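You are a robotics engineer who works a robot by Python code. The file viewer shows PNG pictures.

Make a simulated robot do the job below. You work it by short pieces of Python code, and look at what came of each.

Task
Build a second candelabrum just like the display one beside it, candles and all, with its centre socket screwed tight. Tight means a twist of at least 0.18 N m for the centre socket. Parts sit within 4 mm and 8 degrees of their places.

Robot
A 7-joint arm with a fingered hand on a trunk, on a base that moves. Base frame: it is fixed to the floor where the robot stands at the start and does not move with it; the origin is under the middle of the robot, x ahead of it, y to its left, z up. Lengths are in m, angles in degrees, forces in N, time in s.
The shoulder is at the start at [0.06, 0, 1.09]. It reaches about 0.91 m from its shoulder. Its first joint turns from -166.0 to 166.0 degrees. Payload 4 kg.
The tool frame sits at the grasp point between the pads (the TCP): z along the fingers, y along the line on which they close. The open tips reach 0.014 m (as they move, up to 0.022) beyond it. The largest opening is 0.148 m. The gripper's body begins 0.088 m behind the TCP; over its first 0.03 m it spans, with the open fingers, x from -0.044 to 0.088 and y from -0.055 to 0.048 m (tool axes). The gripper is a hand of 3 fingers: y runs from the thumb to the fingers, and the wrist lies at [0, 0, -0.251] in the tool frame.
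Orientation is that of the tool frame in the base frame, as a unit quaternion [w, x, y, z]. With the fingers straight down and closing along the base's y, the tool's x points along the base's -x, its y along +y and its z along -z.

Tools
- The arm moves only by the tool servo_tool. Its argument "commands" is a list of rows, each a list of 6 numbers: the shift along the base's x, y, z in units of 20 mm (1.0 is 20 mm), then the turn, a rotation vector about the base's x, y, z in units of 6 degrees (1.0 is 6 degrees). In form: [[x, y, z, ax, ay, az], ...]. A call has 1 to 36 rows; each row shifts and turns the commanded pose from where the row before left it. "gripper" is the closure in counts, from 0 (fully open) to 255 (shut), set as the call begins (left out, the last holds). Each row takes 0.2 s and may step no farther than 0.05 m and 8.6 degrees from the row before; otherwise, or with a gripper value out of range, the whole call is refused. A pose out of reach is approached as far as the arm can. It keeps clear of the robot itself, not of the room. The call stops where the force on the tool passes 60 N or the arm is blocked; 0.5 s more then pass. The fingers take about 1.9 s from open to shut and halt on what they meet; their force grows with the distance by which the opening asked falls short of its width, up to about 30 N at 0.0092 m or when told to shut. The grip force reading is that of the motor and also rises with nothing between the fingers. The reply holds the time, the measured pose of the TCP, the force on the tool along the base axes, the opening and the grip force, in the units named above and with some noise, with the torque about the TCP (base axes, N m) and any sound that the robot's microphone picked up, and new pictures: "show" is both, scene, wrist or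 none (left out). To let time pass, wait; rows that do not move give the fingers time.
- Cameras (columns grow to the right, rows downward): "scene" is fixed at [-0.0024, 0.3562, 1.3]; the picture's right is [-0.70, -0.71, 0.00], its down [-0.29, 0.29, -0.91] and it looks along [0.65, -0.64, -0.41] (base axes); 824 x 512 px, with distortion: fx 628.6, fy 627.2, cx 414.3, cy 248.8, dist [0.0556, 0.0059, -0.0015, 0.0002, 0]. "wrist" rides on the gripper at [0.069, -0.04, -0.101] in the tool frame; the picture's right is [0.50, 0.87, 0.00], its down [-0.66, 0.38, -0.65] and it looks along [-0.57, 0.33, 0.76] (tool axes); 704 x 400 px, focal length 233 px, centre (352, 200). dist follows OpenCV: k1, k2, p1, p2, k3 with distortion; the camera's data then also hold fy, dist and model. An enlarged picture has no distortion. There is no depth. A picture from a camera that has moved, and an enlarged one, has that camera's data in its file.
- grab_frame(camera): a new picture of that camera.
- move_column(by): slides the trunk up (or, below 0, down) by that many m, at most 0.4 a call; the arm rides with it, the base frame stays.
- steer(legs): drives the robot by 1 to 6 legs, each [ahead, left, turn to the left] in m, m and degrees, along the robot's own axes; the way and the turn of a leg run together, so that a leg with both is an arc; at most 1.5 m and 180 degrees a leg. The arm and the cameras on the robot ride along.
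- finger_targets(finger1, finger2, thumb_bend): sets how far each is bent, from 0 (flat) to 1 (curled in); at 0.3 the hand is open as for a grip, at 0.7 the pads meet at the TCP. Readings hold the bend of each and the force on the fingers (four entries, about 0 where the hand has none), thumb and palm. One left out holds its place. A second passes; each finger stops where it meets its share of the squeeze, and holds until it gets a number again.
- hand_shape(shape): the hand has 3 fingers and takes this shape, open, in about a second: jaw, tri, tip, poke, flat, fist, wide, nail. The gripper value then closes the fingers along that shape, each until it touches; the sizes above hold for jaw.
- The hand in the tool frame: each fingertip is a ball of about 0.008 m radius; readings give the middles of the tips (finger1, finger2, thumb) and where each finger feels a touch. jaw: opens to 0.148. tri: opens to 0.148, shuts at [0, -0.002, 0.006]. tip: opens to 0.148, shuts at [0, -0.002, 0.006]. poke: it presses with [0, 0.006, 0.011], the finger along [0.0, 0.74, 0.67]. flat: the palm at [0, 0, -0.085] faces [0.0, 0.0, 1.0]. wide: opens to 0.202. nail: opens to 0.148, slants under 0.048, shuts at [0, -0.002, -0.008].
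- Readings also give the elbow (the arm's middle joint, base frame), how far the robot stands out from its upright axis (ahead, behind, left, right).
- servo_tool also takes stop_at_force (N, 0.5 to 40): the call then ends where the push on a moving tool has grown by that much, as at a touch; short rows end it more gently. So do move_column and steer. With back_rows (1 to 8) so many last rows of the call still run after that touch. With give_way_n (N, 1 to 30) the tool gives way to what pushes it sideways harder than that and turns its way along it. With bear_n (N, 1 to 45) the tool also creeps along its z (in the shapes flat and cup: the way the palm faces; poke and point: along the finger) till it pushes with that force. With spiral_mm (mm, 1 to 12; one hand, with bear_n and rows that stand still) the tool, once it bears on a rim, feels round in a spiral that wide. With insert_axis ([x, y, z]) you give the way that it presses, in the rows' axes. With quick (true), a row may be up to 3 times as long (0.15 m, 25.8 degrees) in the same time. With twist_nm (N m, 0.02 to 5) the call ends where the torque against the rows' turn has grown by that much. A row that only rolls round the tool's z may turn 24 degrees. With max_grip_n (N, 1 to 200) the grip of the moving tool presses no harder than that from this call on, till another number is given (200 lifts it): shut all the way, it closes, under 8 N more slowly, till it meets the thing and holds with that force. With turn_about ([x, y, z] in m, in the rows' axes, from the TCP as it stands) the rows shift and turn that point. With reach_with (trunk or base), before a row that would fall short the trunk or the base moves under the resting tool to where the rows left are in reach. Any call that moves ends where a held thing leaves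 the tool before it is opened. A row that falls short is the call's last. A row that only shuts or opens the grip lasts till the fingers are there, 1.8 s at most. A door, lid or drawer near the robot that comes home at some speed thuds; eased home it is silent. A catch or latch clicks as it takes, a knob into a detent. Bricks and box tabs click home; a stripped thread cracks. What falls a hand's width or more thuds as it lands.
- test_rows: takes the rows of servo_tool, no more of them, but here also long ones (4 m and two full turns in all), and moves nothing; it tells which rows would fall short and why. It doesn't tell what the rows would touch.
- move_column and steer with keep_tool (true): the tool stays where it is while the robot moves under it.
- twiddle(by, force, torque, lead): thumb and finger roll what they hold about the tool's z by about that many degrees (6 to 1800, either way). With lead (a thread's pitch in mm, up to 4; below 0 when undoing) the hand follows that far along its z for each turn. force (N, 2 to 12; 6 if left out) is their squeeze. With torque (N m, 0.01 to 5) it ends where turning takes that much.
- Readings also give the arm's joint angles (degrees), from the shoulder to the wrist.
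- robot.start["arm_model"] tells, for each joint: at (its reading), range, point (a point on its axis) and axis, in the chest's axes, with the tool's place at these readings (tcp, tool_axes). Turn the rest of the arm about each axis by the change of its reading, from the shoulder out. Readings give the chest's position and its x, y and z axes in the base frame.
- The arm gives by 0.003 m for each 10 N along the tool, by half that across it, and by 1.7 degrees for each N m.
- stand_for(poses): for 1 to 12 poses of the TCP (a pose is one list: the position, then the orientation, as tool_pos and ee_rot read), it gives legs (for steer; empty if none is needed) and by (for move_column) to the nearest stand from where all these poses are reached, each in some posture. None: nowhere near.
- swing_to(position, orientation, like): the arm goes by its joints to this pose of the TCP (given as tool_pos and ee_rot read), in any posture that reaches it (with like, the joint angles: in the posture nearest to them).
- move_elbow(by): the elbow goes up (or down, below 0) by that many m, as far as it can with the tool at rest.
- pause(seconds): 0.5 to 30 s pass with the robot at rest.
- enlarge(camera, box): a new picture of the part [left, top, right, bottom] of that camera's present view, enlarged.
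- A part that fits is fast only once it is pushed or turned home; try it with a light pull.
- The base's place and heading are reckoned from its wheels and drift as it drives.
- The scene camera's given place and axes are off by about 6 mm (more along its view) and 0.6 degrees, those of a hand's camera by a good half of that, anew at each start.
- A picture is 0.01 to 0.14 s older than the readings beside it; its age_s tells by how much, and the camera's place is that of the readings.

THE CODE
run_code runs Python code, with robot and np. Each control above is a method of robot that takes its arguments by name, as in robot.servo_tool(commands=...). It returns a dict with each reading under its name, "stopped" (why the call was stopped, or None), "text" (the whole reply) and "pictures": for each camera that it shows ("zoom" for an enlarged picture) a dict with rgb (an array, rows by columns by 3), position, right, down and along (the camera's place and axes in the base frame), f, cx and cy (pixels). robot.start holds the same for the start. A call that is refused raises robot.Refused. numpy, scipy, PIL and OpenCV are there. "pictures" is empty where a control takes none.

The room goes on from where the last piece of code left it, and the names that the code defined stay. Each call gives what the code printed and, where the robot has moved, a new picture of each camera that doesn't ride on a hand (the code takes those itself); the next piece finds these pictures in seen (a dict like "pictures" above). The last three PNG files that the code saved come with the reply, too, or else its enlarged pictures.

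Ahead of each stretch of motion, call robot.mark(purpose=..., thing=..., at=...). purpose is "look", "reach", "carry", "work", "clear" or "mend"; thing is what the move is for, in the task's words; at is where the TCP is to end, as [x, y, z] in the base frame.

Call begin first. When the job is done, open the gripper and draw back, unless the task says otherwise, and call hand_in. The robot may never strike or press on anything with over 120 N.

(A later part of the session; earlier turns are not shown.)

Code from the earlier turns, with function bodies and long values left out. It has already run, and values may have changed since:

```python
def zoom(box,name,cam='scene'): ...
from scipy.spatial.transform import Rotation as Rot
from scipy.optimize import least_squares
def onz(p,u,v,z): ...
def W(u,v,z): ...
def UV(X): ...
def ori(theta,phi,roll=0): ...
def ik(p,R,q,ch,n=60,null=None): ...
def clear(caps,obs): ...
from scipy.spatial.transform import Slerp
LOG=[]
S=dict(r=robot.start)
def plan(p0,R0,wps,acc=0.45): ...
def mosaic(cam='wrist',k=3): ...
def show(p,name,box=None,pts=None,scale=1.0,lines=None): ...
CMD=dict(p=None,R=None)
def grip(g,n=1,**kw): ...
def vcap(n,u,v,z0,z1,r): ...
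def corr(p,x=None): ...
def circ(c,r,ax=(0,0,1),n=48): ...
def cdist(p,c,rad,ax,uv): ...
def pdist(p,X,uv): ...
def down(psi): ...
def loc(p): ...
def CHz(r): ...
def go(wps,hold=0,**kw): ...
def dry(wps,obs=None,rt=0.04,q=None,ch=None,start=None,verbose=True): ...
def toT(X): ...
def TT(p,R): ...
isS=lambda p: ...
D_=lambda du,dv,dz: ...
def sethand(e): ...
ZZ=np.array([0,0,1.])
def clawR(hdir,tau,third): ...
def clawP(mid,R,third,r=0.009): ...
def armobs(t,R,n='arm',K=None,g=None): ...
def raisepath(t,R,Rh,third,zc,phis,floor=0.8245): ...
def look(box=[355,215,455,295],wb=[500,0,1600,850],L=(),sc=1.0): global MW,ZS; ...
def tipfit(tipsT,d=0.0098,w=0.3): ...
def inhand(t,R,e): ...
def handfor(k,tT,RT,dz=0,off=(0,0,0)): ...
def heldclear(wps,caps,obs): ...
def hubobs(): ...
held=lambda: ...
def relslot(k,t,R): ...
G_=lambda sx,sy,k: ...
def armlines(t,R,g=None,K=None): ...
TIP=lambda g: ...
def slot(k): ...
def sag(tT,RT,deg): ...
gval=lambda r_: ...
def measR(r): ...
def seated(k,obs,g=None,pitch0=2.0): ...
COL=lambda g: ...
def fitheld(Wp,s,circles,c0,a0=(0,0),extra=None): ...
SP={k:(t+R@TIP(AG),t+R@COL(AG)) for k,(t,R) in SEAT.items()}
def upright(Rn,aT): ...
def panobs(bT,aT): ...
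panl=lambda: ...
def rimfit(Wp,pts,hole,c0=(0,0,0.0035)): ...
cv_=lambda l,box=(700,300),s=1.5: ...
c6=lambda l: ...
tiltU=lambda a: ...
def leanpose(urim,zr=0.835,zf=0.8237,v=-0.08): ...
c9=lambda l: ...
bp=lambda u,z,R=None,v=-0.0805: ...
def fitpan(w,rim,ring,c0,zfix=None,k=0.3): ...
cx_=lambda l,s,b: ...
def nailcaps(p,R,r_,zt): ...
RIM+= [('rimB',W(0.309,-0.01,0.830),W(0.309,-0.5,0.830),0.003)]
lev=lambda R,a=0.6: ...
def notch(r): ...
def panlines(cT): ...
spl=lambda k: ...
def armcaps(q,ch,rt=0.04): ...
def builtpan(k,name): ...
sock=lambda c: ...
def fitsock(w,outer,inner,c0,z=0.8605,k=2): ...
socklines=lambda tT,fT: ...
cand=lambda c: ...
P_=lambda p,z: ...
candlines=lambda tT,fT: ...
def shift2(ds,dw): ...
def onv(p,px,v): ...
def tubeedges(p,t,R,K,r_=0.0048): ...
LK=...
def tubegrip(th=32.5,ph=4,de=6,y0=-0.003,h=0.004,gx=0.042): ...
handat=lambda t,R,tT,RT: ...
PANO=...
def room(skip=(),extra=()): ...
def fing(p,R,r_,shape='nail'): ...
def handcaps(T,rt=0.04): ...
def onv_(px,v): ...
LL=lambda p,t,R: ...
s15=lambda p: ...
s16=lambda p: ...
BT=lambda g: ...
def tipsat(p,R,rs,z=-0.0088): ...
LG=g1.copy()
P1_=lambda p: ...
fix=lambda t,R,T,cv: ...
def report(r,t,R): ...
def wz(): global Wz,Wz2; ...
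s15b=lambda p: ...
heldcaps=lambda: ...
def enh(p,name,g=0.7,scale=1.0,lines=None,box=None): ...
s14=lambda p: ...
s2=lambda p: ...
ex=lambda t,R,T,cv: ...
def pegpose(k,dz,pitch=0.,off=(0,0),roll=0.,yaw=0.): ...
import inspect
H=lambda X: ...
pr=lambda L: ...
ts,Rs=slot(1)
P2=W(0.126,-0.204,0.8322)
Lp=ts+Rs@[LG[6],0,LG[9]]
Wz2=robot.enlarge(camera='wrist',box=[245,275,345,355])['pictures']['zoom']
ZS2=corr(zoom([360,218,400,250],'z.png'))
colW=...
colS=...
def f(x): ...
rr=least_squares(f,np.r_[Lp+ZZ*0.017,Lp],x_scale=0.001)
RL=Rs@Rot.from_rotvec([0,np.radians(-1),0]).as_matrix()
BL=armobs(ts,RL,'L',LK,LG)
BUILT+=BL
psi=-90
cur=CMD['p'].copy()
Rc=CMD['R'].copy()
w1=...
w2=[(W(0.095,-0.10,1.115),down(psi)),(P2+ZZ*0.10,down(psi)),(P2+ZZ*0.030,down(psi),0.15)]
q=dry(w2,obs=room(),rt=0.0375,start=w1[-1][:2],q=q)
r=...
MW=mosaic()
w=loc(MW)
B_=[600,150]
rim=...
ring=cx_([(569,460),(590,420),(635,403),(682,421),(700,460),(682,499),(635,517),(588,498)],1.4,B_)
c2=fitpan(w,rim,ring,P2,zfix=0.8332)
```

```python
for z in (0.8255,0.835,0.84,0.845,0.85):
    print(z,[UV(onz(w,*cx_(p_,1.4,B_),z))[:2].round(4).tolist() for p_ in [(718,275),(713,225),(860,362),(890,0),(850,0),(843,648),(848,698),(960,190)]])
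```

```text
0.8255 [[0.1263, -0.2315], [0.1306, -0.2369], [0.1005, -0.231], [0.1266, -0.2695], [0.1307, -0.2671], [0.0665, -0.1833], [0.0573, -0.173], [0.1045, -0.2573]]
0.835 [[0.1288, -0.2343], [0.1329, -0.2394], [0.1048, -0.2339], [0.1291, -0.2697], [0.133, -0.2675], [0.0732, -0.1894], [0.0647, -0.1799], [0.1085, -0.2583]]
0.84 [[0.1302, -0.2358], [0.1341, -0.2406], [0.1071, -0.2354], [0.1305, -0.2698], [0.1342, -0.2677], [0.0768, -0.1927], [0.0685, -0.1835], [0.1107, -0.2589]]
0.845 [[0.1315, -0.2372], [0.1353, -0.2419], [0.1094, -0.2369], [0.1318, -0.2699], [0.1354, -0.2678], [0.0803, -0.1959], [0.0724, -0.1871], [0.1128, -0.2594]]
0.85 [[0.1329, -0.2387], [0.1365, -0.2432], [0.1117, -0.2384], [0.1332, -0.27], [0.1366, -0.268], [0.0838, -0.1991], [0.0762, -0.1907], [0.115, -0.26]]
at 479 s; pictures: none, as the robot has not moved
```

```python
CR=[('crack',W(a,b_,z),W(c,d,z),0.002) for (a,b_,c,d) in ((0.046,-0.239,0.129,-0.239),(0.129,-0.239,0.129,-0.48)) for z in (0.8415,0.834,0.827)]+[vcap('peg',0.0665,-0.1833,0.825,0.841,0.003)]
RIM+=CR
g2=c2-ZZ*0.001
for psi in (-135,-20,-15):
    wps=[(np.r_[c2[:2],CMD['p'][2]-0.004],lev(down(psi)),0.2,0.02),(g2+ZZ*0.004,lev(down(psi)),0.05)]
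    print(psi); q=dry(wps,obs=room(skip=('pan2',))+RIM,rt=0.0375)
    for pl in (-90,-60):
        dry([(g2+ZZ*0.12,down(psi)),(W(0.09,-0.08,1.13),down((psi+pl)/2)),(W(0.08,0.19,1.125),down(pl)),(SP[1][0]+ZZ*0.05,down(pl)),(SP[1][1]+ZZ*0.008,down(pl))],obs=room(skip=('pan2',)),rt=0.03,start=(g2,down(psi)),q=q)
```

```text
-135
rows 11 ikerr 0.0000 clear 0.0053 ('cam', 'blue2') q_end [ 61.  72.  67.  83. 112. -70.  31.] elbow [-0.172 -0.091  1.183] margin [102.  45.  74.  64.  51.  39. 141.] maxstep 6.0
 test: every row is in reach
rows 19 ikerr 0.0000 clear 0.0081 ('cam', 'blue2') q_end [ 61.  29. 106. 131. 148. -61.  35.] elbow [-0.169  0.079  1.39 ] margin [ 85.  47.  26.  16.  14.  21. 137.] maxstep 8.0
rows 20 ikerr 0.0000 clear 0.0079 ('cam', 'blue2') q_end [ 56.  37. 107. 131. 141. -67.  13.] elbow [-0.154  0.042  1.366] margin [ 87.  47.  26.  16.  19.  19. 142.] maxstep 7.0
-20
rows 15 ikerr 0.0000 clear 0.0089 ('f1', 'crack') q_end [ 63.  79.  77.  82. 103. -79. -82.] elbow [-0.182 -0.1    1.145] margin [101.  39.  69.  65.  54.  35.  89.] maxstep 6.0
 test: every row is in reach
rows 19 ikerr 0.0000 clear 0.0151 ('th', 'L') q_end [ 74.  14. 111. 131. 164. -55.  18.] elbow [-0.188  0.159  1.42 ] margin [79. 40. 23. 16.  0. 20. 88.] maxstep 10.0
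rows 19 ikerr 0.0000 clear 0.0156 ('f1', 'L') q_end [ 66.  21. 107. 131. 156. -57.  -3.] elbow [-0.181  0.12   1.409] margin [85. 40. 25. 16.  8. 18. 88.] maxstep 8.0
-15
rows 16 ikerr 0.0000 clear 0.0091 ('f1', 'crack') q_end [ 63.  80.  77.  82. 103. -79. -87.] elbow [-0.182 -0.1    1.143] margin [100.  38.  69.  65.  54.  35.  84.] maxstep 6.0
 test: every row is in reach
rows 20 ikerr 0.0000 clear 0.0151 ('th', 'L') q_end [ 74.  14. 111. 131. 164. -55.  18.] elbow [-0.188  0.159  1.42 ] margin [79. 39. 22. 16.  0. 19. 83.] maxstep 10.0
rows 19 ikerr 0.0000 clear 0.0156 ('f1', 'L') q_end [ 67.  20. 107. 131. 157. -57.  -4.] elbow [-0.182  0.124  1.41 ] margin [84. 40. 25. 16.  7. 18. 83.] maxstep 9.0
at 479 s; pictures: scene
```

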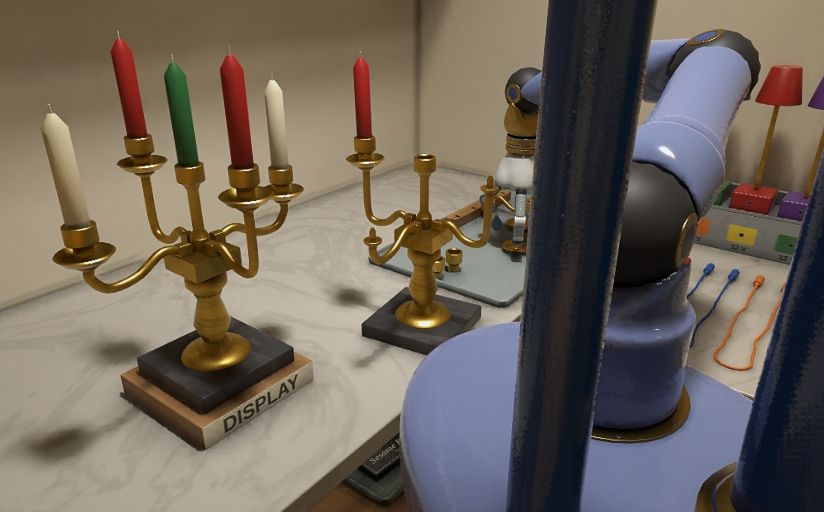

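```python
psi=-15; Rg=lev(down(psi))
wps=[(np.r_[c2[:2],CMD['p'][2]-0.004],Rg,0.25,0.02),(g2+ZZ*0.004,Rg,0.05)]
robot.mark(purpose='reach',thing='second drip pan',at=[float(x) for x in g2])
r=go(wps)
MW=mosaic(); show(loc(MW),'m.png',box=[600,250,1500,900],scale=1.4,lines=[circ(c2,0.0264)])
```

```text
t 482.4 stop  | uv [ 0.1212 -0.2021  0.835 ] F [0.2, 0.1, -0.4] T [0.01, -0.01, 0.01] gap 0.059 grip 0.0 ff [0.0, 0.0, 0.0, 0.0] 
  q [64.0, 80.0, 77.2, 82.6, 102.5, -78.1, -88.0] tips [[0.0326, 0.0193, -0.0023], [-0.0334, 0.0188, -0.0001], [0.0001, -0.0382, -0.0014]] touch None
  cmd-meas mm [0.9 1.6 2.8] deg [ 0.11 -0.85  0.46]
at 482 s; pictures: scene, m.png
```

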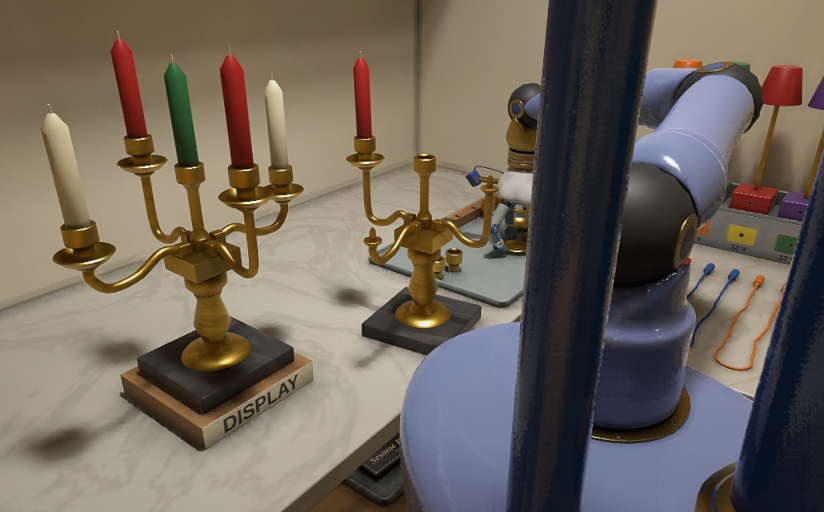

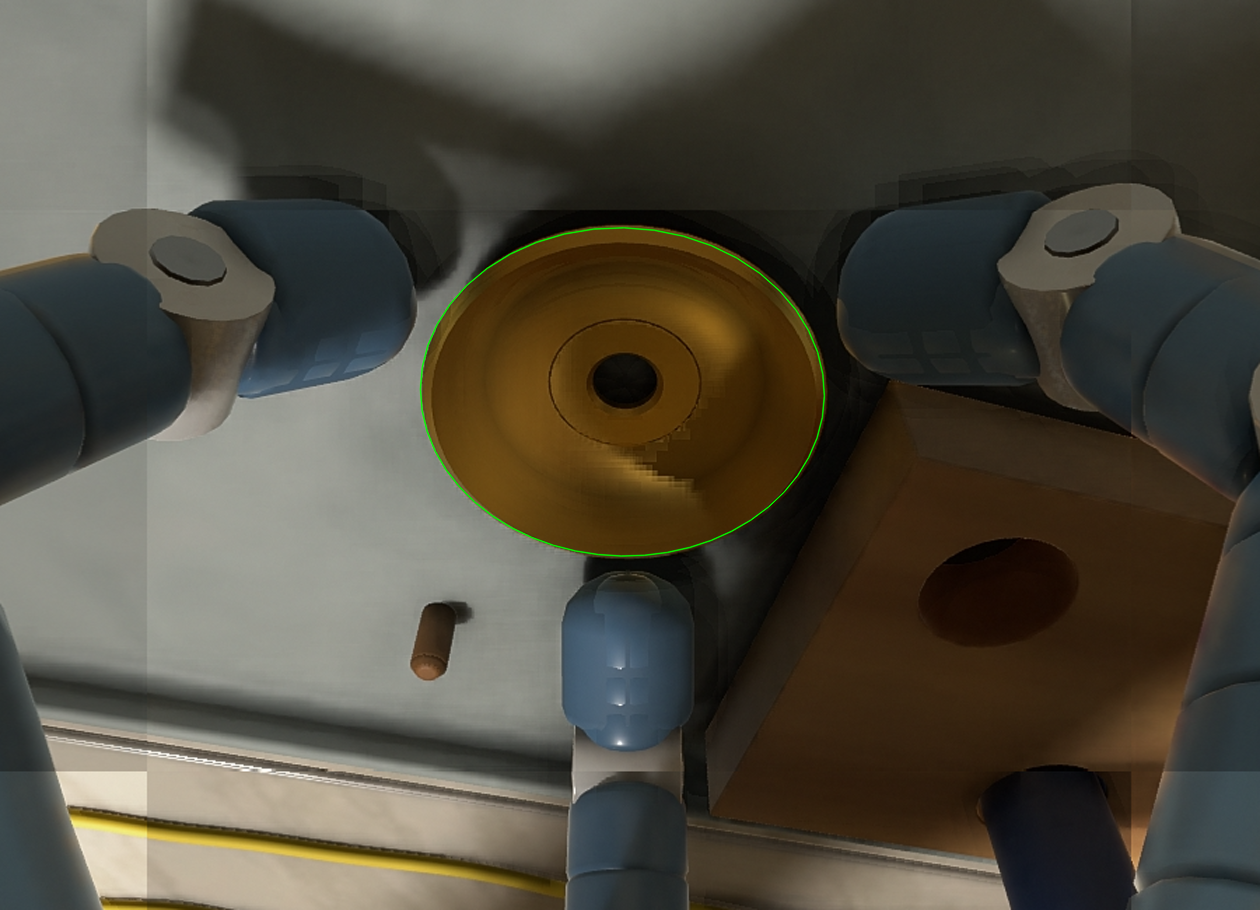

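```python
w=loc(MW); B_=[600,250]
rim=cx_([(421,390),(432,332),(470,280),(540,239),(625,225),(710,240),(780,283),(815,333),(826,392),(812,455),(770,508),(700,546),(625,557),(550,547),(480,508),(436,455)],1.4,B_)
ring=cx_([(549,383),(572,338),(625,319),(679,338),(701,383),(680,426),(625,444),(570,426)],1.4,B_)
c2b=fitpan(w,rim,ring,c2); print(toT(c2b)*1000)
c2c=fitpan(w,rim,ring,c2,zfix=c2[2],k=1.0); print(toT(c2c)*1000)
for r_,p_,R_ in LOG:
    if 385<r_['time_s']<400: print(r_['time_s'],UV(p_).round(4),r_['force'],r_['finger_gap'],r_['fingertips'],r_.get('touch'))
```

```text
pan edge centre [ 0.1231 -0.2007  0.8359] [-0.1 -0.  -0.1 -0.1 -0.1  0.1  0.2  0.1 -0.3 -0.1  0.   0.1  0.1  0.4  0.2  0.2 -0.2 -0.1  0.1  0.1 -0.1 -0.3 -0.4 -0.2]
[ 0.8974 -0.2352  2.0829]
pan edge centre [ 0.1228 -0.2007  0.8354] [-0.   0.1  0.  -0.1 -0.1  0.1  0.3  0.2 -0.1  0.   0.2  0.3  0.2  0.5  0.3  0.3 -0.1 -0.1  0.2  0.1 -0.1 -0.2 -0.4 -0.1  0.4]
[ 0.6294 -0.088   2.5781]
386.9 [ 0.2473 -0.0929  0.8468] [-0.3, -0.4, 0.0] 0.0568 [[0.0316, 0.0178, -0.0025], [-0.0318, 0.0192, -0.0028], [0.0002, -0.0362, -0.0021]] None
388.0 [ 0.2474 -0.0952  0.8302] [1.1, -0.1, 2.8] 0.0568 [[0.0316, 0.0178, -0.0025], [-0.0318, 0.0192, -0.0028], [0.0001, -0.0372, -0.0026]] [None, None, [-0.0012, -0.0356, 0.0063]]
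389.7 [ 0.2458 -0.0934  0.8279] [-0.6, 0.0, 0.3] 0.0301 [[0.0174, 0.0099, -0.01], [-0.0175, 0.0099, -0.0106], [0.0, -0.022, -0.0092]] None
390.6 [ 0.2458 -0.0934  0.828 ] [-0.2, 0.4, 0.8] 0.0494 [[0.0282, 0.016, -0.0073], [-0.0296, 0.0171, -0.0069], [0.0001, -0.033, -0.0062]] None
391.8 [ 0.2487 -0.0956  0.8332] [0.4, -0.4, 0.3] 0.0588 [[0.0326, 0.0187, -0.0023], [-0.0325, 0.0188, -0.001], [-0.0005, -0.0363, -0.0013]] None
392.9 [ 0.2497 -0.0985  0.8311] [-0.8, 0.2, 0.0] 0.0532 [[0.0267, 0.0151, -0.0062], [-0.0271, 0.0152, -0.006], [-0.0003, -0.033, -0.0041]] [[0.0225, 0.0129, -0.0021], [-0.0225, 0.0129, -0.0027], [-0.0005, -0.0254, -0.0016]]
394.2 [ 0.2493 -0.0978  0.8319] [-0.1, -0.2, 0.0] 0.0582 [[0.0331, 0.018, -0.0024], [-0.0319, 0.0186, -0.0024], [-0.0005, -0.0367, -0.0007]] None
396.1 [ 0.2492 -0.0978  0.832 ] [-0.6, 0.0, 1.0] 0.0457 [[0.0261, 0.0142, -0.0077], [-0.0258, 0.0142, -0.0078], [-0.0009, -0.0305, -0.0074]] [[0.0195, 0.0128, -0.0007], [-0.021, 0.0117, -0.0013], [-0.0049, -0.0272, 0.0007]]
397.6 [ 0.25   -0.0966  0.8314] [-1.0, -0.6, 6.3] 0.0455 [[0.0244, 0.0141, -0.0081], [-0.0258, 0.0142, -0.0078], [0.0002, -0.0309, -0.0082]] [[0.0199, 0.0126, -0.0018], [-0.0214, 0.0116, -0.0019], [-0.0015, -0.0258, -0.0019]]
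398.7 [ 0.2485 -0.0966  0.8545] [-1.0, 0.2, -0.1] 0.0453 [[0.0244, 0.0141, -0.0081], [-0.0258, 0.0142, -0.0078], [0.0002, -0.0309, -0.0082]] [[0.0201, 0.0135, -0.0009], [-0.0207, 0.0111, -0.0022], [-0.003, -0.026, -0.0012]]
at 482 s; pictures: none, as the robot has not moved
```

```python
cc=0.5*(c2b+c2c); g2=cc-ZZ*0.0008
r=go([(g2,Rg,0.03)])
r=grip(gval(0.026),n=1,max_grip_n=7); notch(r)
MW=mosaic(); show(loc(MW),'m.png',box=[600,250,1500,900],scale=1.4,lines=[circ(cc,0.0264)])
```

```text
t 482.8 stop  | uv [ 0.1203 -0.201   0.8329] F [-0.5, -0.2, 0.3] T [-0.03, 0.0, -0.02] gap 0.059 grip 0.1 ff [0.0, 0.0, 0.1, 0.0] 
  q [63.9, 80.2, 77.0, 82.5, 102.4, -77.9, -87.9] tips [[0.0326, 0.0193, -0.0023], [-0.0334, 0.0188, -0.0001], [0.0001, -0.0382, -0.0014]] touch None
  cmd-meas mm [1.7 1.1 2.3] deg [ 0.15 -0.75  0.29]
t 483.9 stop  | uv [ 0.1219 -0.2019  0.8336] F [-0.13, -0.16, 0.78] T [-0.01, 0.05, -0.02] gap 0.0475 grip 4.8 ff [1.1, 1.5, 1.1, 0.0] 
  q [63.9, 80.1, 77.0, 82.5, 102.4, -77.9, -87.9] tips [[0.0258, 0.0139, -0.0057], [-0.0267, 0.0151, -0.0057], [0.0001, -0.0307, -0.0067]] touch [[0.0212, 0.0127, -0.0005], [-0.0224, 0.0113, 0.0002], [-0.003, -0.0261, -0.0001]]
  tip r 29.3 z -5.7 touch r 24.7 z -0.5  angle -49
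  tip r 30.7 z -5.7 touch r 25.1 z 0.2  angle -47
  tip r 30.7 z -6.7 touch r 26.3 z -0.1  angle -56
at 484 s; pictures: scene, m.png
```

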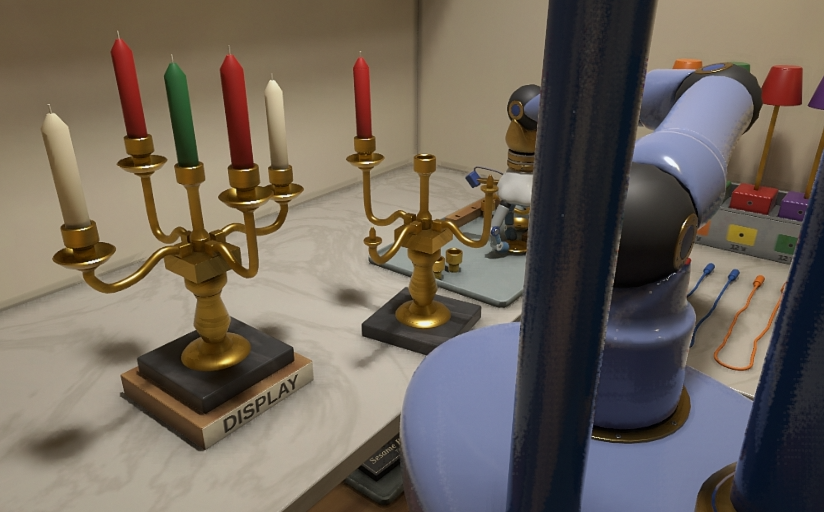

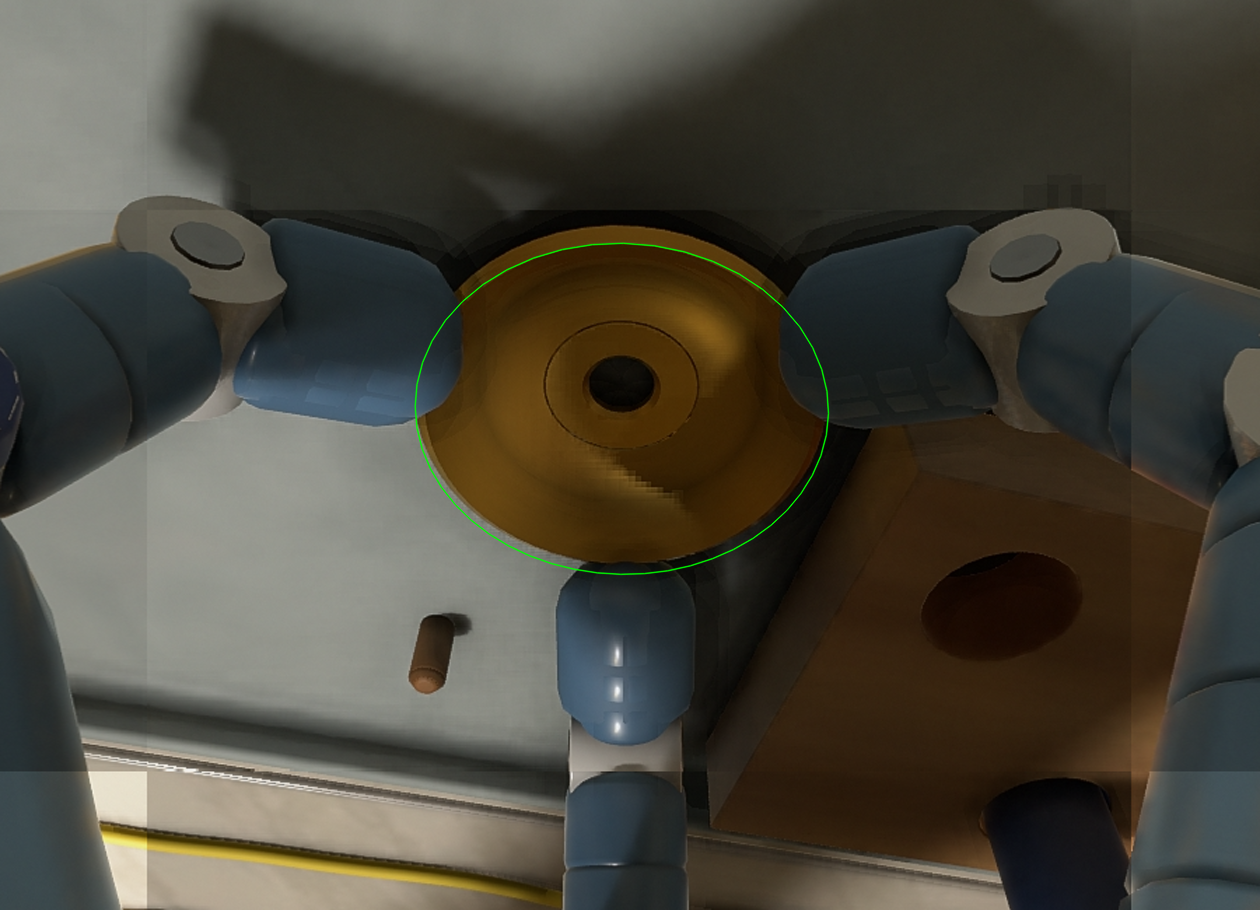

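```python
r=go([(g2-ZZ*0.0028,Rg,0.01)],hold=2,stop_at_force=6); notch(r)
```

```text
t 484.9 stop  | uv [ 0.1218 -0.201   0.8318] F [0.12, 0.57, 4.91] T [-0.02, 0.02, 0.03] gap 0.0459 grip 6.7 ff [6.4, 7.9, 7.5, 0.0] 
  q [63.8, 80.3, 76.9, 82.5, 102.3, -77.7, -87.9] tips [[0.0251, 0.0152, -0.0081], [-0.0249, 0.0154, -0.0088], [-0.0007, -0.03, -0.0076]] touch [[0.02, 0.0132, -0.0025], [-0.0205, 0.0126, -0.0027], [-0.0018, -0.0246, -0.0019]]
  cmd-meas mm [1.4 1.2 0.4] deg [ 0.04 -0.82  0.34]
  tip r 29.3 z -8.1 touch r 24.0 z -2.5  angle -46
  tip r 29.3 z -8.8 touch r 24.1 z -2.7  angle -49
  tip r 30.0 z -7.6 touch r 24.7 z -1.9  angle -47
at 485 s; pictures: scene
```

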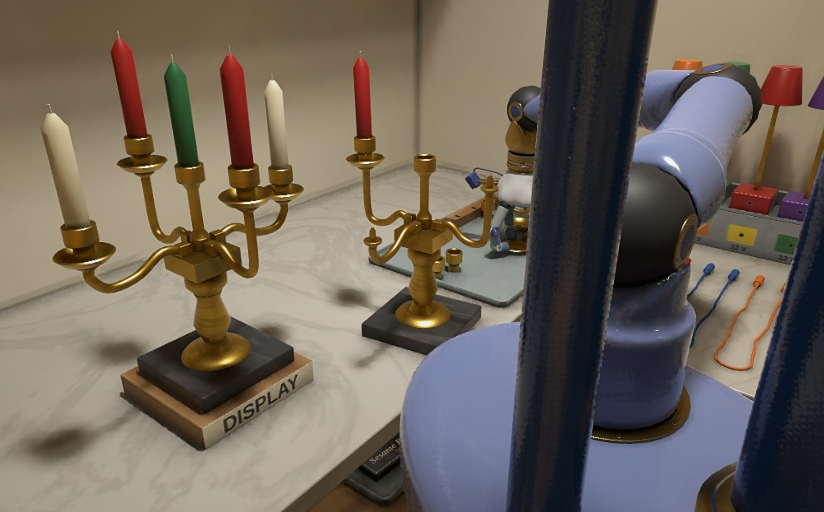

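```python
cT=np.array([0.0005,-0.0005,-0.002])
RL_=lev(down(-60)); hov=SP[1][0]+ZZ*(0.008+0.0095)-RL_@cT
robot.mark(purpose='carry',thing='second drip pan to the left arm',at=[float(x) for x in hov-ZZ*0.025])
r=go([(g2+ZZ*0.028,Rg,0.04)]); notch(r)
PANO.pop('pan2',None)
wps=[(g2+ZZ*0.13,Rg,0.2),(W(0.092,-0.07,1.125),lev(down(-40)),0.22),(W(0.08,0.20,1.12),RL_,0.22),(hov+ZZ*0.03,RL_,0.15,0.015),(hov,RL_,0.06)]
dry(wps,obs=room(),rt=0.03)
heldclear(wps,[('pan',a,b_,0.003) for a,b_ in zip(circ([0,0,0.001],0.025,ZZ,8)[:-1],circ([0,0,0.001],0.025,ZZ,8)[1:])]+[('panb',np.array([0,0,0.0]),np.array([0,0,0.0001]),0.009)],room())
MW=mosaic(); show(loc(MW),'m.png',box=[600,250,1500,900],scale=1.2,lines=panlines(cT))
```

```text
t 486.1 stop  | uv [ 0.1215 -0.201   0.8609] F [0.5, 0.2, -0.2] T [0.01, 0.0, 0.0] gap 0.0459 grip 6.8 ff [6.4, 7.0, 7.7, 0.0] 
  q [64.2, 77.7, 78.6, 82.6, 104.6, -79.8, -88.3] tips [[0.0251, 0.0152, -0.0081], [-0.024, 0.0149, -0.0083], [-0.0007, -0.03, -0.0076]] touch [[0.0202, 0.0143, -0.0017], [-0.0211, 0.0121, -0.0022], [-0.0027, -0.0255, -0.0008]]
  cmd-meas mm [1.2 0.7 2.1] deg [-0.05 -0.8   0.43]
  tip r 29.3 z -8.1 touch r 24.7 z -1.7  angle -54
  tip r 28.2 z -8.3 touch r 24.3 z -2.2  angle -57
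  tip r 30.0 z -7.6 touch r 25.6 z -0.8  angle -57
rows 20 ikerr 0.0000 clear 0.0258 ('cam', 'Bcandle') q_end [ 71.  23. 114. 129. 156. -62.  -3.] elbow [-0.193  0.111  1.406] margin [84. 42. 24. 18.  8. 19. 82.] maxstep 8.0
 test: every row is in reach
 held clear (np.float64(0.0056), 'panb', 'L')
at 486 s; pictures: scene, m.png
```

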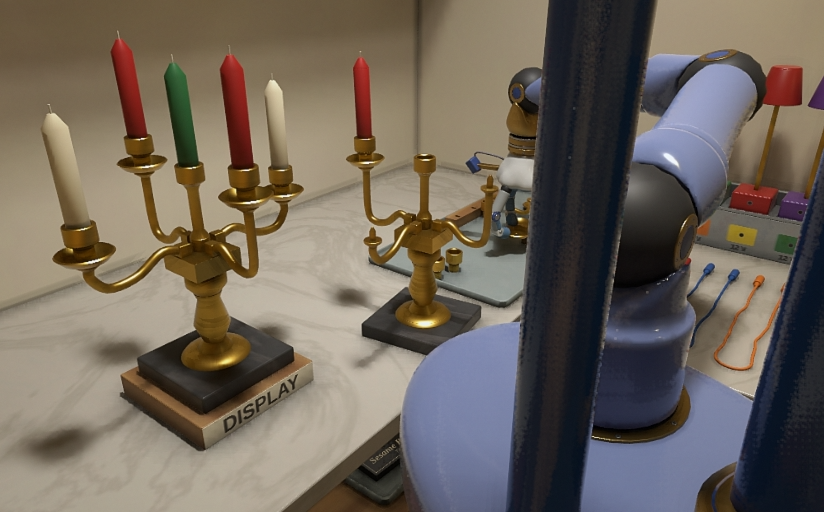

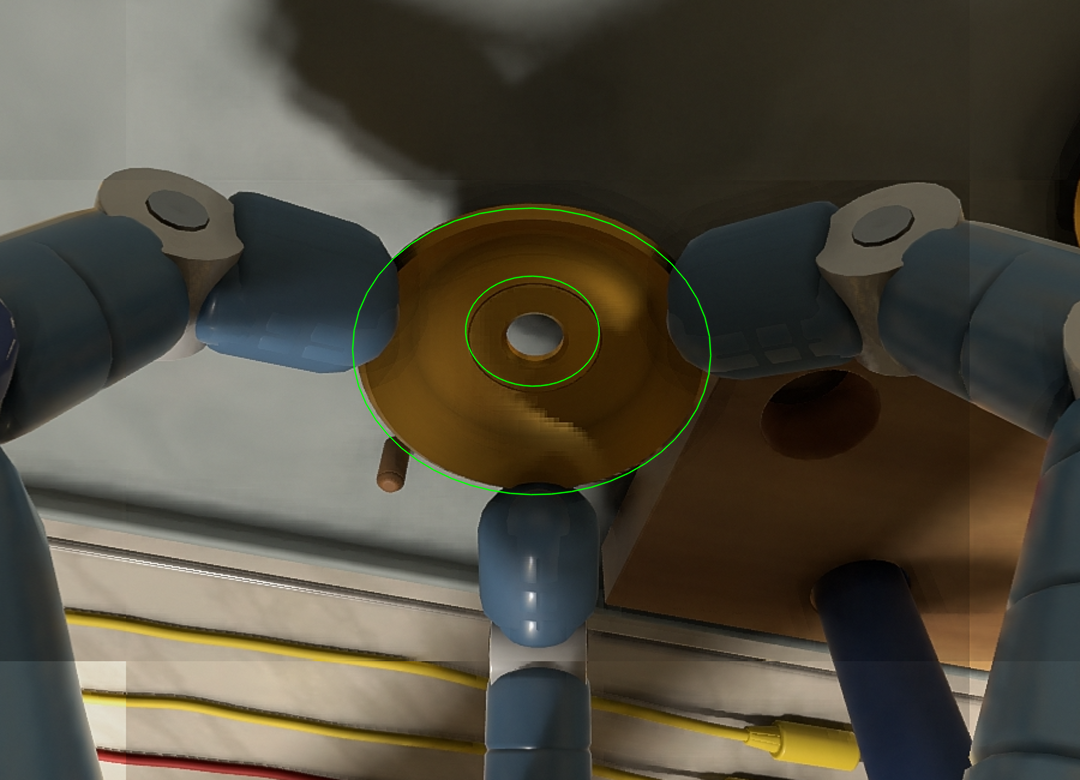

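```python
cT=np.array([0.0006,-0.0002,-0.0012])
hov=SP[1][0]+ZZ*(0.008+0.0095)-RL_@cT
wps[-2]=(hov+ZZ*0.03,RL_,0.15,0.015); wps[-1]=(hov,RL_,0.06)
r=go(wps); notch(r)
MW,ZS=look(box=[345,200,405,260],wb=[750,350,1350,800],L=panlines(cT)+spl(1),sc=1.8)
```

```text
t 490.5 stop  | uv [0.0838 0.2352 1.0335] F [-0.4, -1.0, -0.3] T [-0.03, -0.01, -0.01] gap 0.0417 grip 7.6 ff [7.8, 5.9, 10.6, 0.0] 
  q [64.3, 31.7, 112.3, 130.3, 147.2, -65.7, 6.3] tips [[0.0251, 0.0152, -0.0081], [-0.026, 0.0142, -0.0069], [-0.0007, -0.03, -0.0076]] touch [[0.0204, 0.0145, -0.0018], [-0.0219, 0.0129, -0.0016], [-0.0038, -0.0252, -0.0011]]
  cmd-meas mm [1.5 1.8 3.5] deg [-0.27 -0.67  0.75]
  tip r 29.3 z -8.1 touch r 25.0 z -1.8  angle -56
  tip r 29.6 z -6.9 touch r 25.4 z -1.6  angle -52
  tip r 30.0 z -7.6 touch r 25.5 z -1.1  angle -55
at 490 s; pictures: scene, m.png, z.png
```

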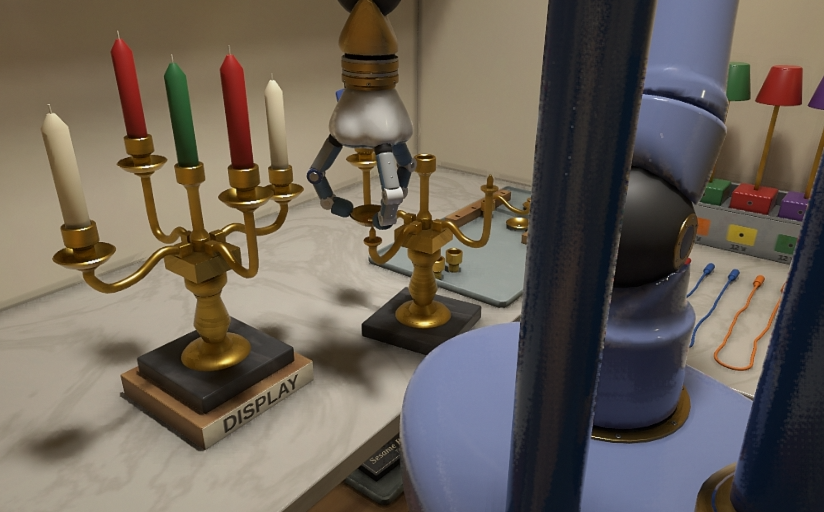

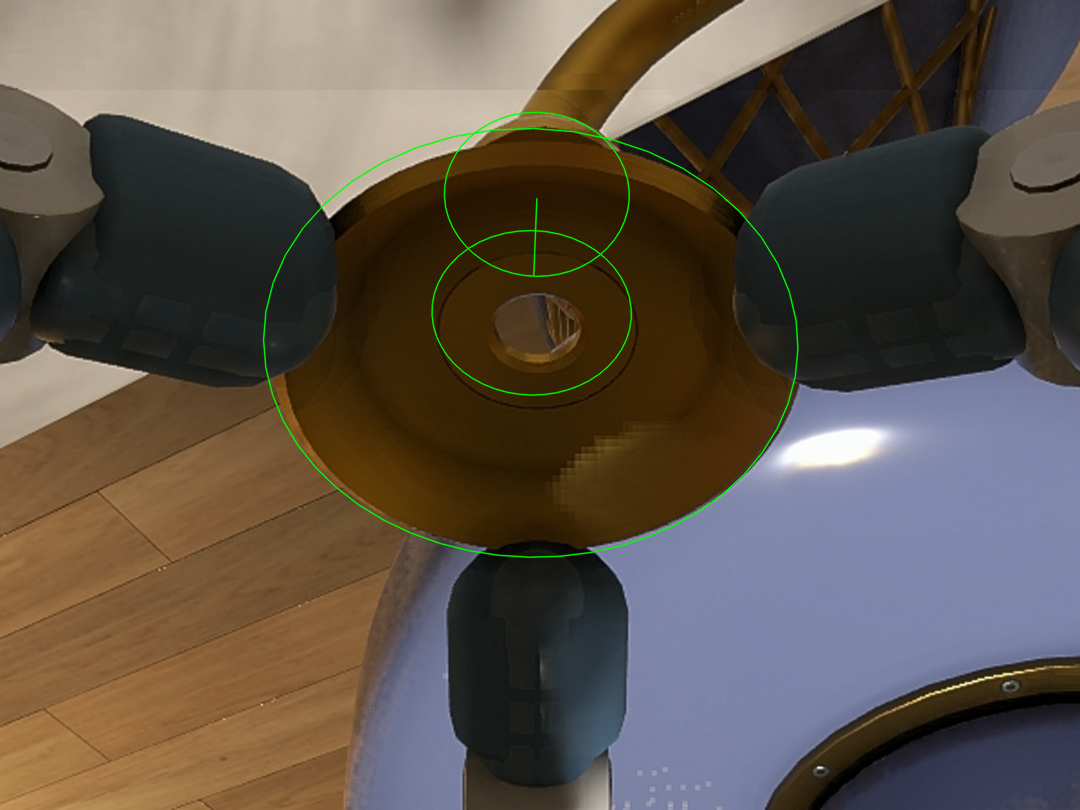

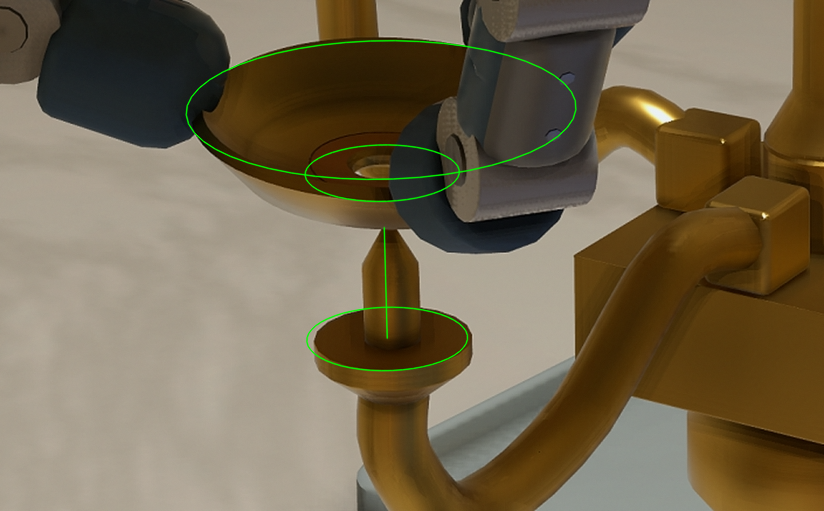

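```python
tgt=hov-ZZ*(0.008+0.0167+0.002)
r=go([(tgt,RL_,0.02)],stop_at_force=2.5); notch(r)
MW,ZS=look(box=[345,205,405,265],wb=[750,350,1350,800],L=spl(1),sc=1.5)
```

```text
t 492.6 stop stopped in row 7: the force on the tool changed by as much as was asked; the commanded pos | uv [0.0812 0.2364 1.0099] F [-0.8, 0.2, 2.7] T [-0.04, 0.02, -0.02] gap 0.0418 grip 7.0 ff [7.4, 6.0, 8.5, 0.0] 
  q [62.1, 30.0, 107.9, 132.8, 146.4, -60.8, 6.3] tips [[0.0265, 0.0144, -0.0077], [-0.0253, 0.0154, -0.0084], [0.0003, -0.0291, -0.0092]] touch [[0.0208, 0.0138, -0.0006], [-0.0208, 0.0131, -0.0012], [-0.0028, -0.025, -0.0021]]
  stopped at [0.0851 0.2372 1.0126] short of the end by mm [ 0.   0.  -2.2]
  tip r 30.2 z -7.7 touch r 25.0 z -0.6  angle -54
  tip r 29.6 z -8.4 touch r 24.6 z -1.2  angle -55
  tip r 29.1 z -9.2 touch r 25.2 z -2.1  angle -61
at 493 s; pictures: scene, m.png, z.png
```

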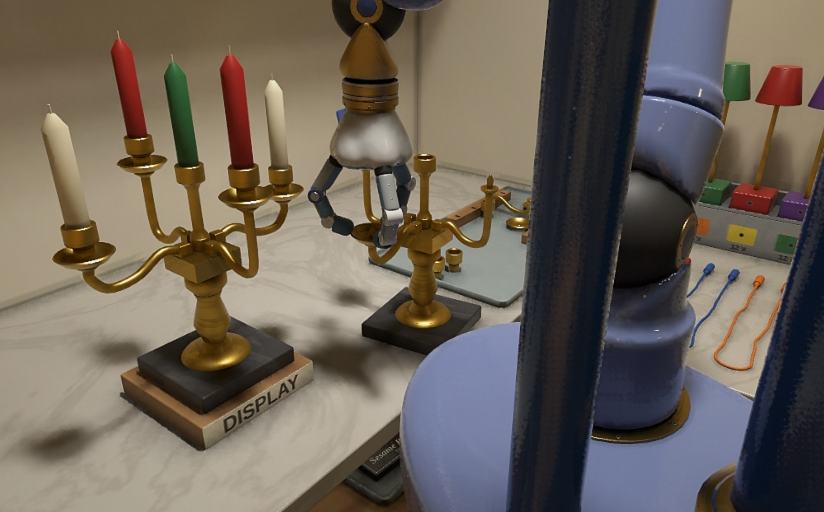

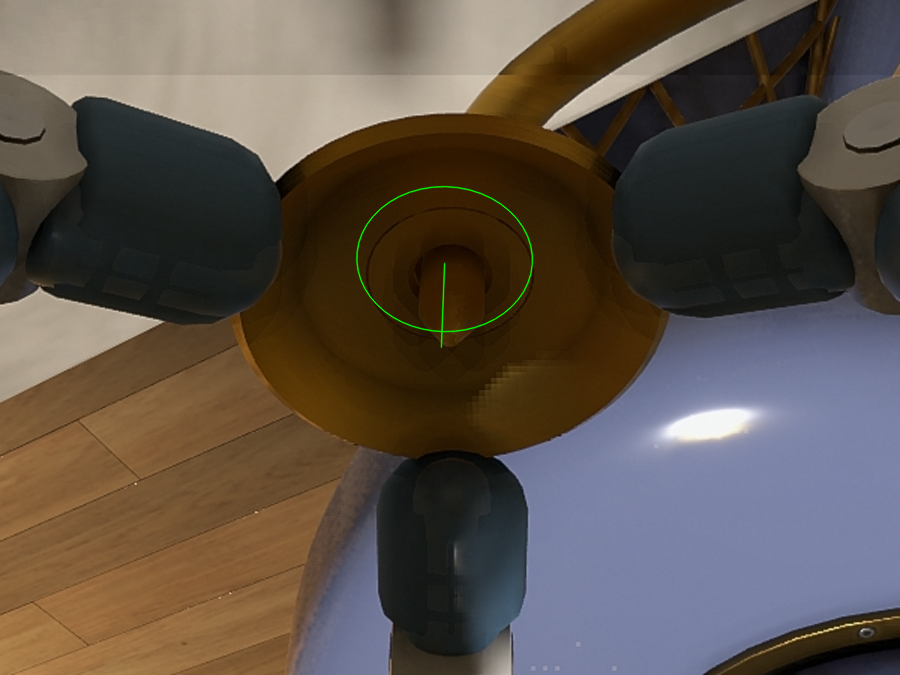

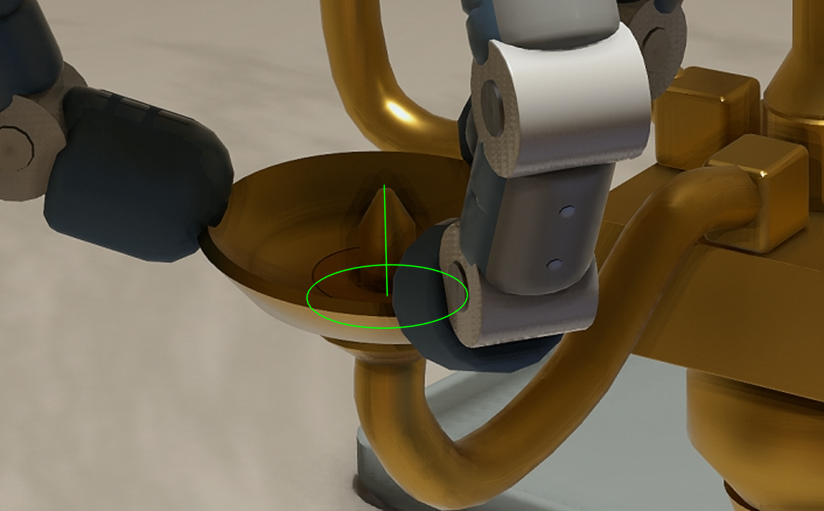

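```python
BUILT+=builtpan(1,'Lpan')
cur=CMD['p'].copy(); Rc=CMD['R'].copy()
sC=W(0.252,-0.314,0.8605)
def rackobs(): return [('rack',W(u_,-0.08,0.842),W(u_,-0.43,0.842),0.003) for u_ in (0.268,0.276,0.284)]
OB=[o for o in room(skip=('rack','sC','arm2_'))]+rackobs()+RIM
print([ (n,UV(a).round(3),UV(b).round(3),r_) for n,a,b,r_ in OB if n.startswith('arm2')][::3])
for th in (14,17):
  for roll in (-100,-85,-70,-55,-40,40,55,70):
    Rg=ori(th,-51,roll); g=sC-ZZ*0.008+Rg[:,2]*0.0088
    wps=[(cur+ZZ*0.05,Rc,0.1),(W(0.085,0.16,1.125),Rc,0.22),(W(0.11,-0.08,1.115),Slerp([0,1],Rot.from_matrix([Rc,Rg]))(0.6).as_matrix()),(g-Rg[:,2]*0.10,Rg),(g-Rg[:,2]*0.03,Rg,0.15)]
    q=dry(wps,obs=OB,rt=0.03,start=(cur,Rc),verbose=False)
    print(th,roll,end=' '); q=dry([(g,Rg)],obs=OB,rt=0.026,start=(g-Rg[:,2]*0.03,Rg),q=q)
```

```text
[('arm2', array([ 0.267, -0.357,  0.854]), array([ 0.256, -0.357,  0.856]), 0.0048), ('arm2', array([ 0.236, -0.356,  0.85 ]), array([ 0.227, -0.356,  0.844]), 0.0048), ('arm2', array([ 0.207, -0.356,  0.835]), array([ 0.196, -0.356,  0.834]), 0.0048), ('arm2', array([ 0.177, -0.356,  0.843]), array([ 0.172, -0.356,  0.853]), 0.0048), ('arm2collar', array([ 0.173, -0.346,  0.867]), array([ 0.165, -0.348,  0.867]), 0.001), ('arm2collar', array([ 0.163, -0.363,  0.867]), array([ 0.17 , -0.367,  0.867]), 0.001), ('arm2collar', array([ 0.181, -0.358,  0.867]), array([ 0.179, -0.35 ,  0.867]), 0.001)]
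14 -100 rows 3 ikerr 0.0000 clear -0.0033 ('f2', 'rack') q_end [ 34.  81.  56.  31. 120. -67.  25.] elbow [-0.025 -0.051  1.12 ] margin [128.  37.  91.  29.  43.  48. 145.] maxstep 3.0
14 -85 rows 3 ikerr 0.0000 clear -0.0021 ('f2m', 'rack') q_end [ 34.  82.  59.  31. 117. -68.  11.] elbow [-0.026 -0.052  1.117] margin [128.  36.  88.  29.  47.  47. 159.] maxstep 3.0
14 -70 rows 3 ikerr 0.0000 clear 0.0042 ('f2', 'rack') q_end [ 35.  83.  62.  31. 114. -69.  -4.] elbow [-0.027 -0.053  1.115] margin [127.  35.  85.  29.  50.  46. 168.] maxstep 3.0
14 -55 rows 3 ikerr 0.0000 clear 0.0037 ('th', 'rack') q_end [ 35.  84.  65.  31. 111. -69. -19.] elbow [-0.028 -0.054  1.112] margin [127.  34.  82.  29.  53.  45. 153.] maxstep 3.0
14 -40 rows 3 ikerr 0.0000 clear 0.0007 ('f1m', 'arm2') q_end [ 35.  84.  68.  31. 108. -70. -33.] elbow [-0.029 -0.055  1.11 ] margin [126.  34.  79.  29.  56.  44. 139.] maxstep 3.0
14 40 rows 3 ikerr 0.0000 clear -0.0008 ('thm', 'rack') q_end [  36.   88.   82.   31.   94.  -74. -112.] elbow [-0.032 -0.057  1.097] margin [125.  30.  65.  29.  70.  39.  60.] maxstep 3.0
14 55 rows 3 ikerr 0.0000 clear 0.0042 ('f1', 'rack') q_end [  37.   89.   84.   31.   91.  -75. -127.] elbow [-0.032 -0.057  1.094] margin [125.  29.  63.  29.  72.  39.  45.] maxstep 3.0
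14 70 rows 3 ikerr 0.0000 clear 0.0034 ('f1', 'rack') q_end [  37.   89.   86.   31.   89.  -75. -142.] elbow [-0.033 -0.057  1.093] margin [125.  29.  61.  29.  74.  38.  30.] maxstep 3.0
17 -100 rows 3 ikerr 0.0000 clear -0.0038 ('f2', 'rack') q_end [ 38.  79.  55.  42. 118. -61.  31.] elbow [-0.046 -0.061  1.136] margin [125.  39.  91.  40.  45.  53. 140.] maxstep 3.0
17 -85 rows 3 ikerr 0.0000 clear -0.0034 ('f2m', 'rack') q_end [ 38.  80.  58.  42. 115. -62.  16.] elbow [-0.048 -0.063  1.132] margin [124.  38.  88.  40.  49.  52. 154.] maxstep 3.0
17 -70 rows 3 ikerr 0.0000 clear 0.0036 ('f2m', 'rack') q_end [ 39.  81.  62.  42. 112. -63.   2.] elbow [-0.05  -0.065  1.128] margin [123.  37.  85.  40.  52.  51. 169.] maxstep 3.0
17 -55 rows 3 ikerr 0.0000 clear 0.0047 ('th', 'rack') q_end [ 40.  82.  65.  42. 108. -64. -13.] elbow [-0.051 -0.066  1.124] margin [123.  36.  82.  40.  55.  50. 159.] maxstep 3.0
17 -40 rows 3 ikerr 0.0000 clear 0.0016 ('f1m', 'arm2') q_end [ 40.  83.  68.  42. 105. -65. -27.] elbow [-0.053 -0.067  1.12 ] margin [122.  35.  79.  40.  58.  49. 145.] maxstep 3.0
17 40 rows 3 ikerr 0.0000 clear -0.002 ('thm', 'rack') q_end [  41.   87.   81.   42.   91.  -71. -107.] elbow [-0.058 -0.071  1.1  ] margin [121.  31.  65.  40.  72.  43.  65.] maxstep 3.0
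17 55 rows 3 ikerr 0.0000 clear 0.0054 ('f1', 'rack') q_end [  41.   88.   84.   42.   89.  -71. -122.] elbow [-0.058 -0.071  1.097] margin [121.  30.  63.  40.  74.  42.  50.] maxstep 3.0
17 70 rows 3 ikerr 0.0000 clear 0.0044 ('f1', 'rack') q_end [  42.   89.   85.   42.   87.  -72. -137.] elbow [-0.058 -0.071  1.094] margin [121.  29.  61.  40.  76.  41.  35.] maxstep 3.0
at 493 s; pictures: none, as the robot has not moved
```

```python
Rg=ori(14,-51,-62); g=sC-ZZ*0.008+Rg[:,2]*0.0088
w1=[(cur+ZZ*0.045,Rc,0.1)]
w2=[(W(0.08,0.19,1.125),Rc,0.22),(W(0.11,-0.08,1.115),Slerp([0,1],Rot.from_matrix([Rc,Rg]))(0.6).as_matrix()),(g-Rg[:,2]*0.11,Rg),(g-Rg[:,2]*0.032,Rg,0.15)]
q=dry(w1,obs=[o for o in OB if o[0]!='Lpan'],rt=0.039); q=dry(w2,obs=OB,rt=0.039,start=w1[-1][:2],q=q)
poses=plan(*w1[-1][:2],w2); qq=np.array(S['r']['joint angles']); wc=(9,)
for p_,R_ in poses:
    qq,e=ik(p_,R_,qq,CHz(S['r'])); wc=min(wc,clear(armcaps(qq,CHz(S['r']))[:3],OB))
print(wc)
```

```text
rows 3 ikerr 0.0000 clear 0.0249 ('f1', 'L') q_end [ 66.  32. 115. 127. 150. -70.   5.] elbow [-0.185  0.068  1.385] margin [ 98.  86.  32.  17.  14.  45. 166.] maxstep 4.0
 test: every row is in reach
rows 20 ikerr 0.0000 clear 0.0201 ('f1m', 'arm2collar') q_end [ 38.  79.  64.  38. 112. -70.  -9.] elbow [-0.044 -0.06   1.138] margin [ 83.  39.  25.  22.  14.  30. 163.] maxstep 11.0
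(np.float64(0.077), 'upper', 'A')
at 493 s; pictures: scene
```

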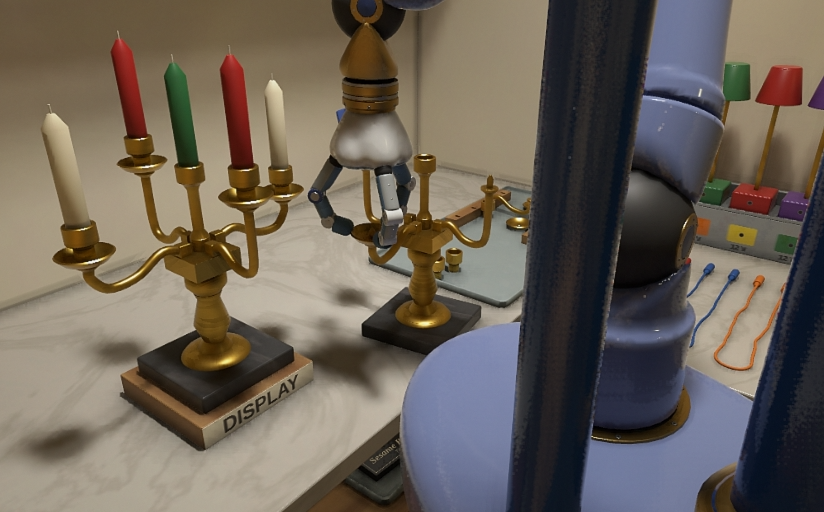

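```python
robot.mark(purpose='clear',thing='second drip pan',at=[float(x) for x in w1[-1][0]])
r=grip(gval(0.039))
r=go(w1)
robot.mark(purpose='reach',thing='candle socket for the left arm',at=[float(x) for x in g])
r=go(w2,gripper=gval(0.027))
MW=mosaic(); show(loc(MW),'m.png',box=[500,50,1600,850],scale=1.2,lines=sock(sC))
ZS=corr(zoom([345,205,405,265],'z.png'))
```

```text
t 494.2 stop  | uv [0.0813 0.2363 1.0097] F [-0.16, -0.03, 0.74] T [-0.02, 0.0, 0.01] gap 0.062 grip 0.2 ff [0.0, 0.1, 0.1, 0.0] 
  q [62.2, 30.0, 107.9, 132.8, 146.4, -60.7, 6.3] tips [[0.0343, 0.0188, 0.0008], [-0.0339, 0.0195, -0.0005], [0.0001, -0.038, -0.0004]] touch None
t 495.2 stop  | uv [0.0827 0.2375 1.0547] F [0.8, -0.7, -0.6] T [0.03, 0.01, -0.01] gap 0.0627 grip 0.0 ff [0.1, 0.0, 0.0, 0.0] 
  q [66.0, 32.4, 116.0, 127.8, 148.4, -69.6, 6.0] tips [[0.0343, 0.0188, 0.0008], [-0.0339, 0.0195, -0.0005], [-0.0006, -0.0387, 0.0006]] touch None
  cmd-meas mm [1.9 1.3 2.7] deg [-0.21 -0.86  0.7 ]
t 499.7 stop  | uv [ 0.2456 -0.3101  0.8743] F [0.1, -0.8, -0.2] T [0.04, -0.02, 0.03] gap 0.0388 grip 0.0 ff [0.0, 0.0, 0.0, 0.0] 
  q [39.1, 78.6, 64.0, 40.6, 111.9, -69.0, -7.8] tips [[0.0243, 0.0135, -0.0077], [-0.0234, 0.0136, -0.0091], [0.0, -0.0275, -0.0078]] touch None
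  cmd-meas mm [2.7 0.6 1.3] deg [-0.86 -0.09  0.5 ]
at 500 s; pictures: scene, m.png, z.png
```

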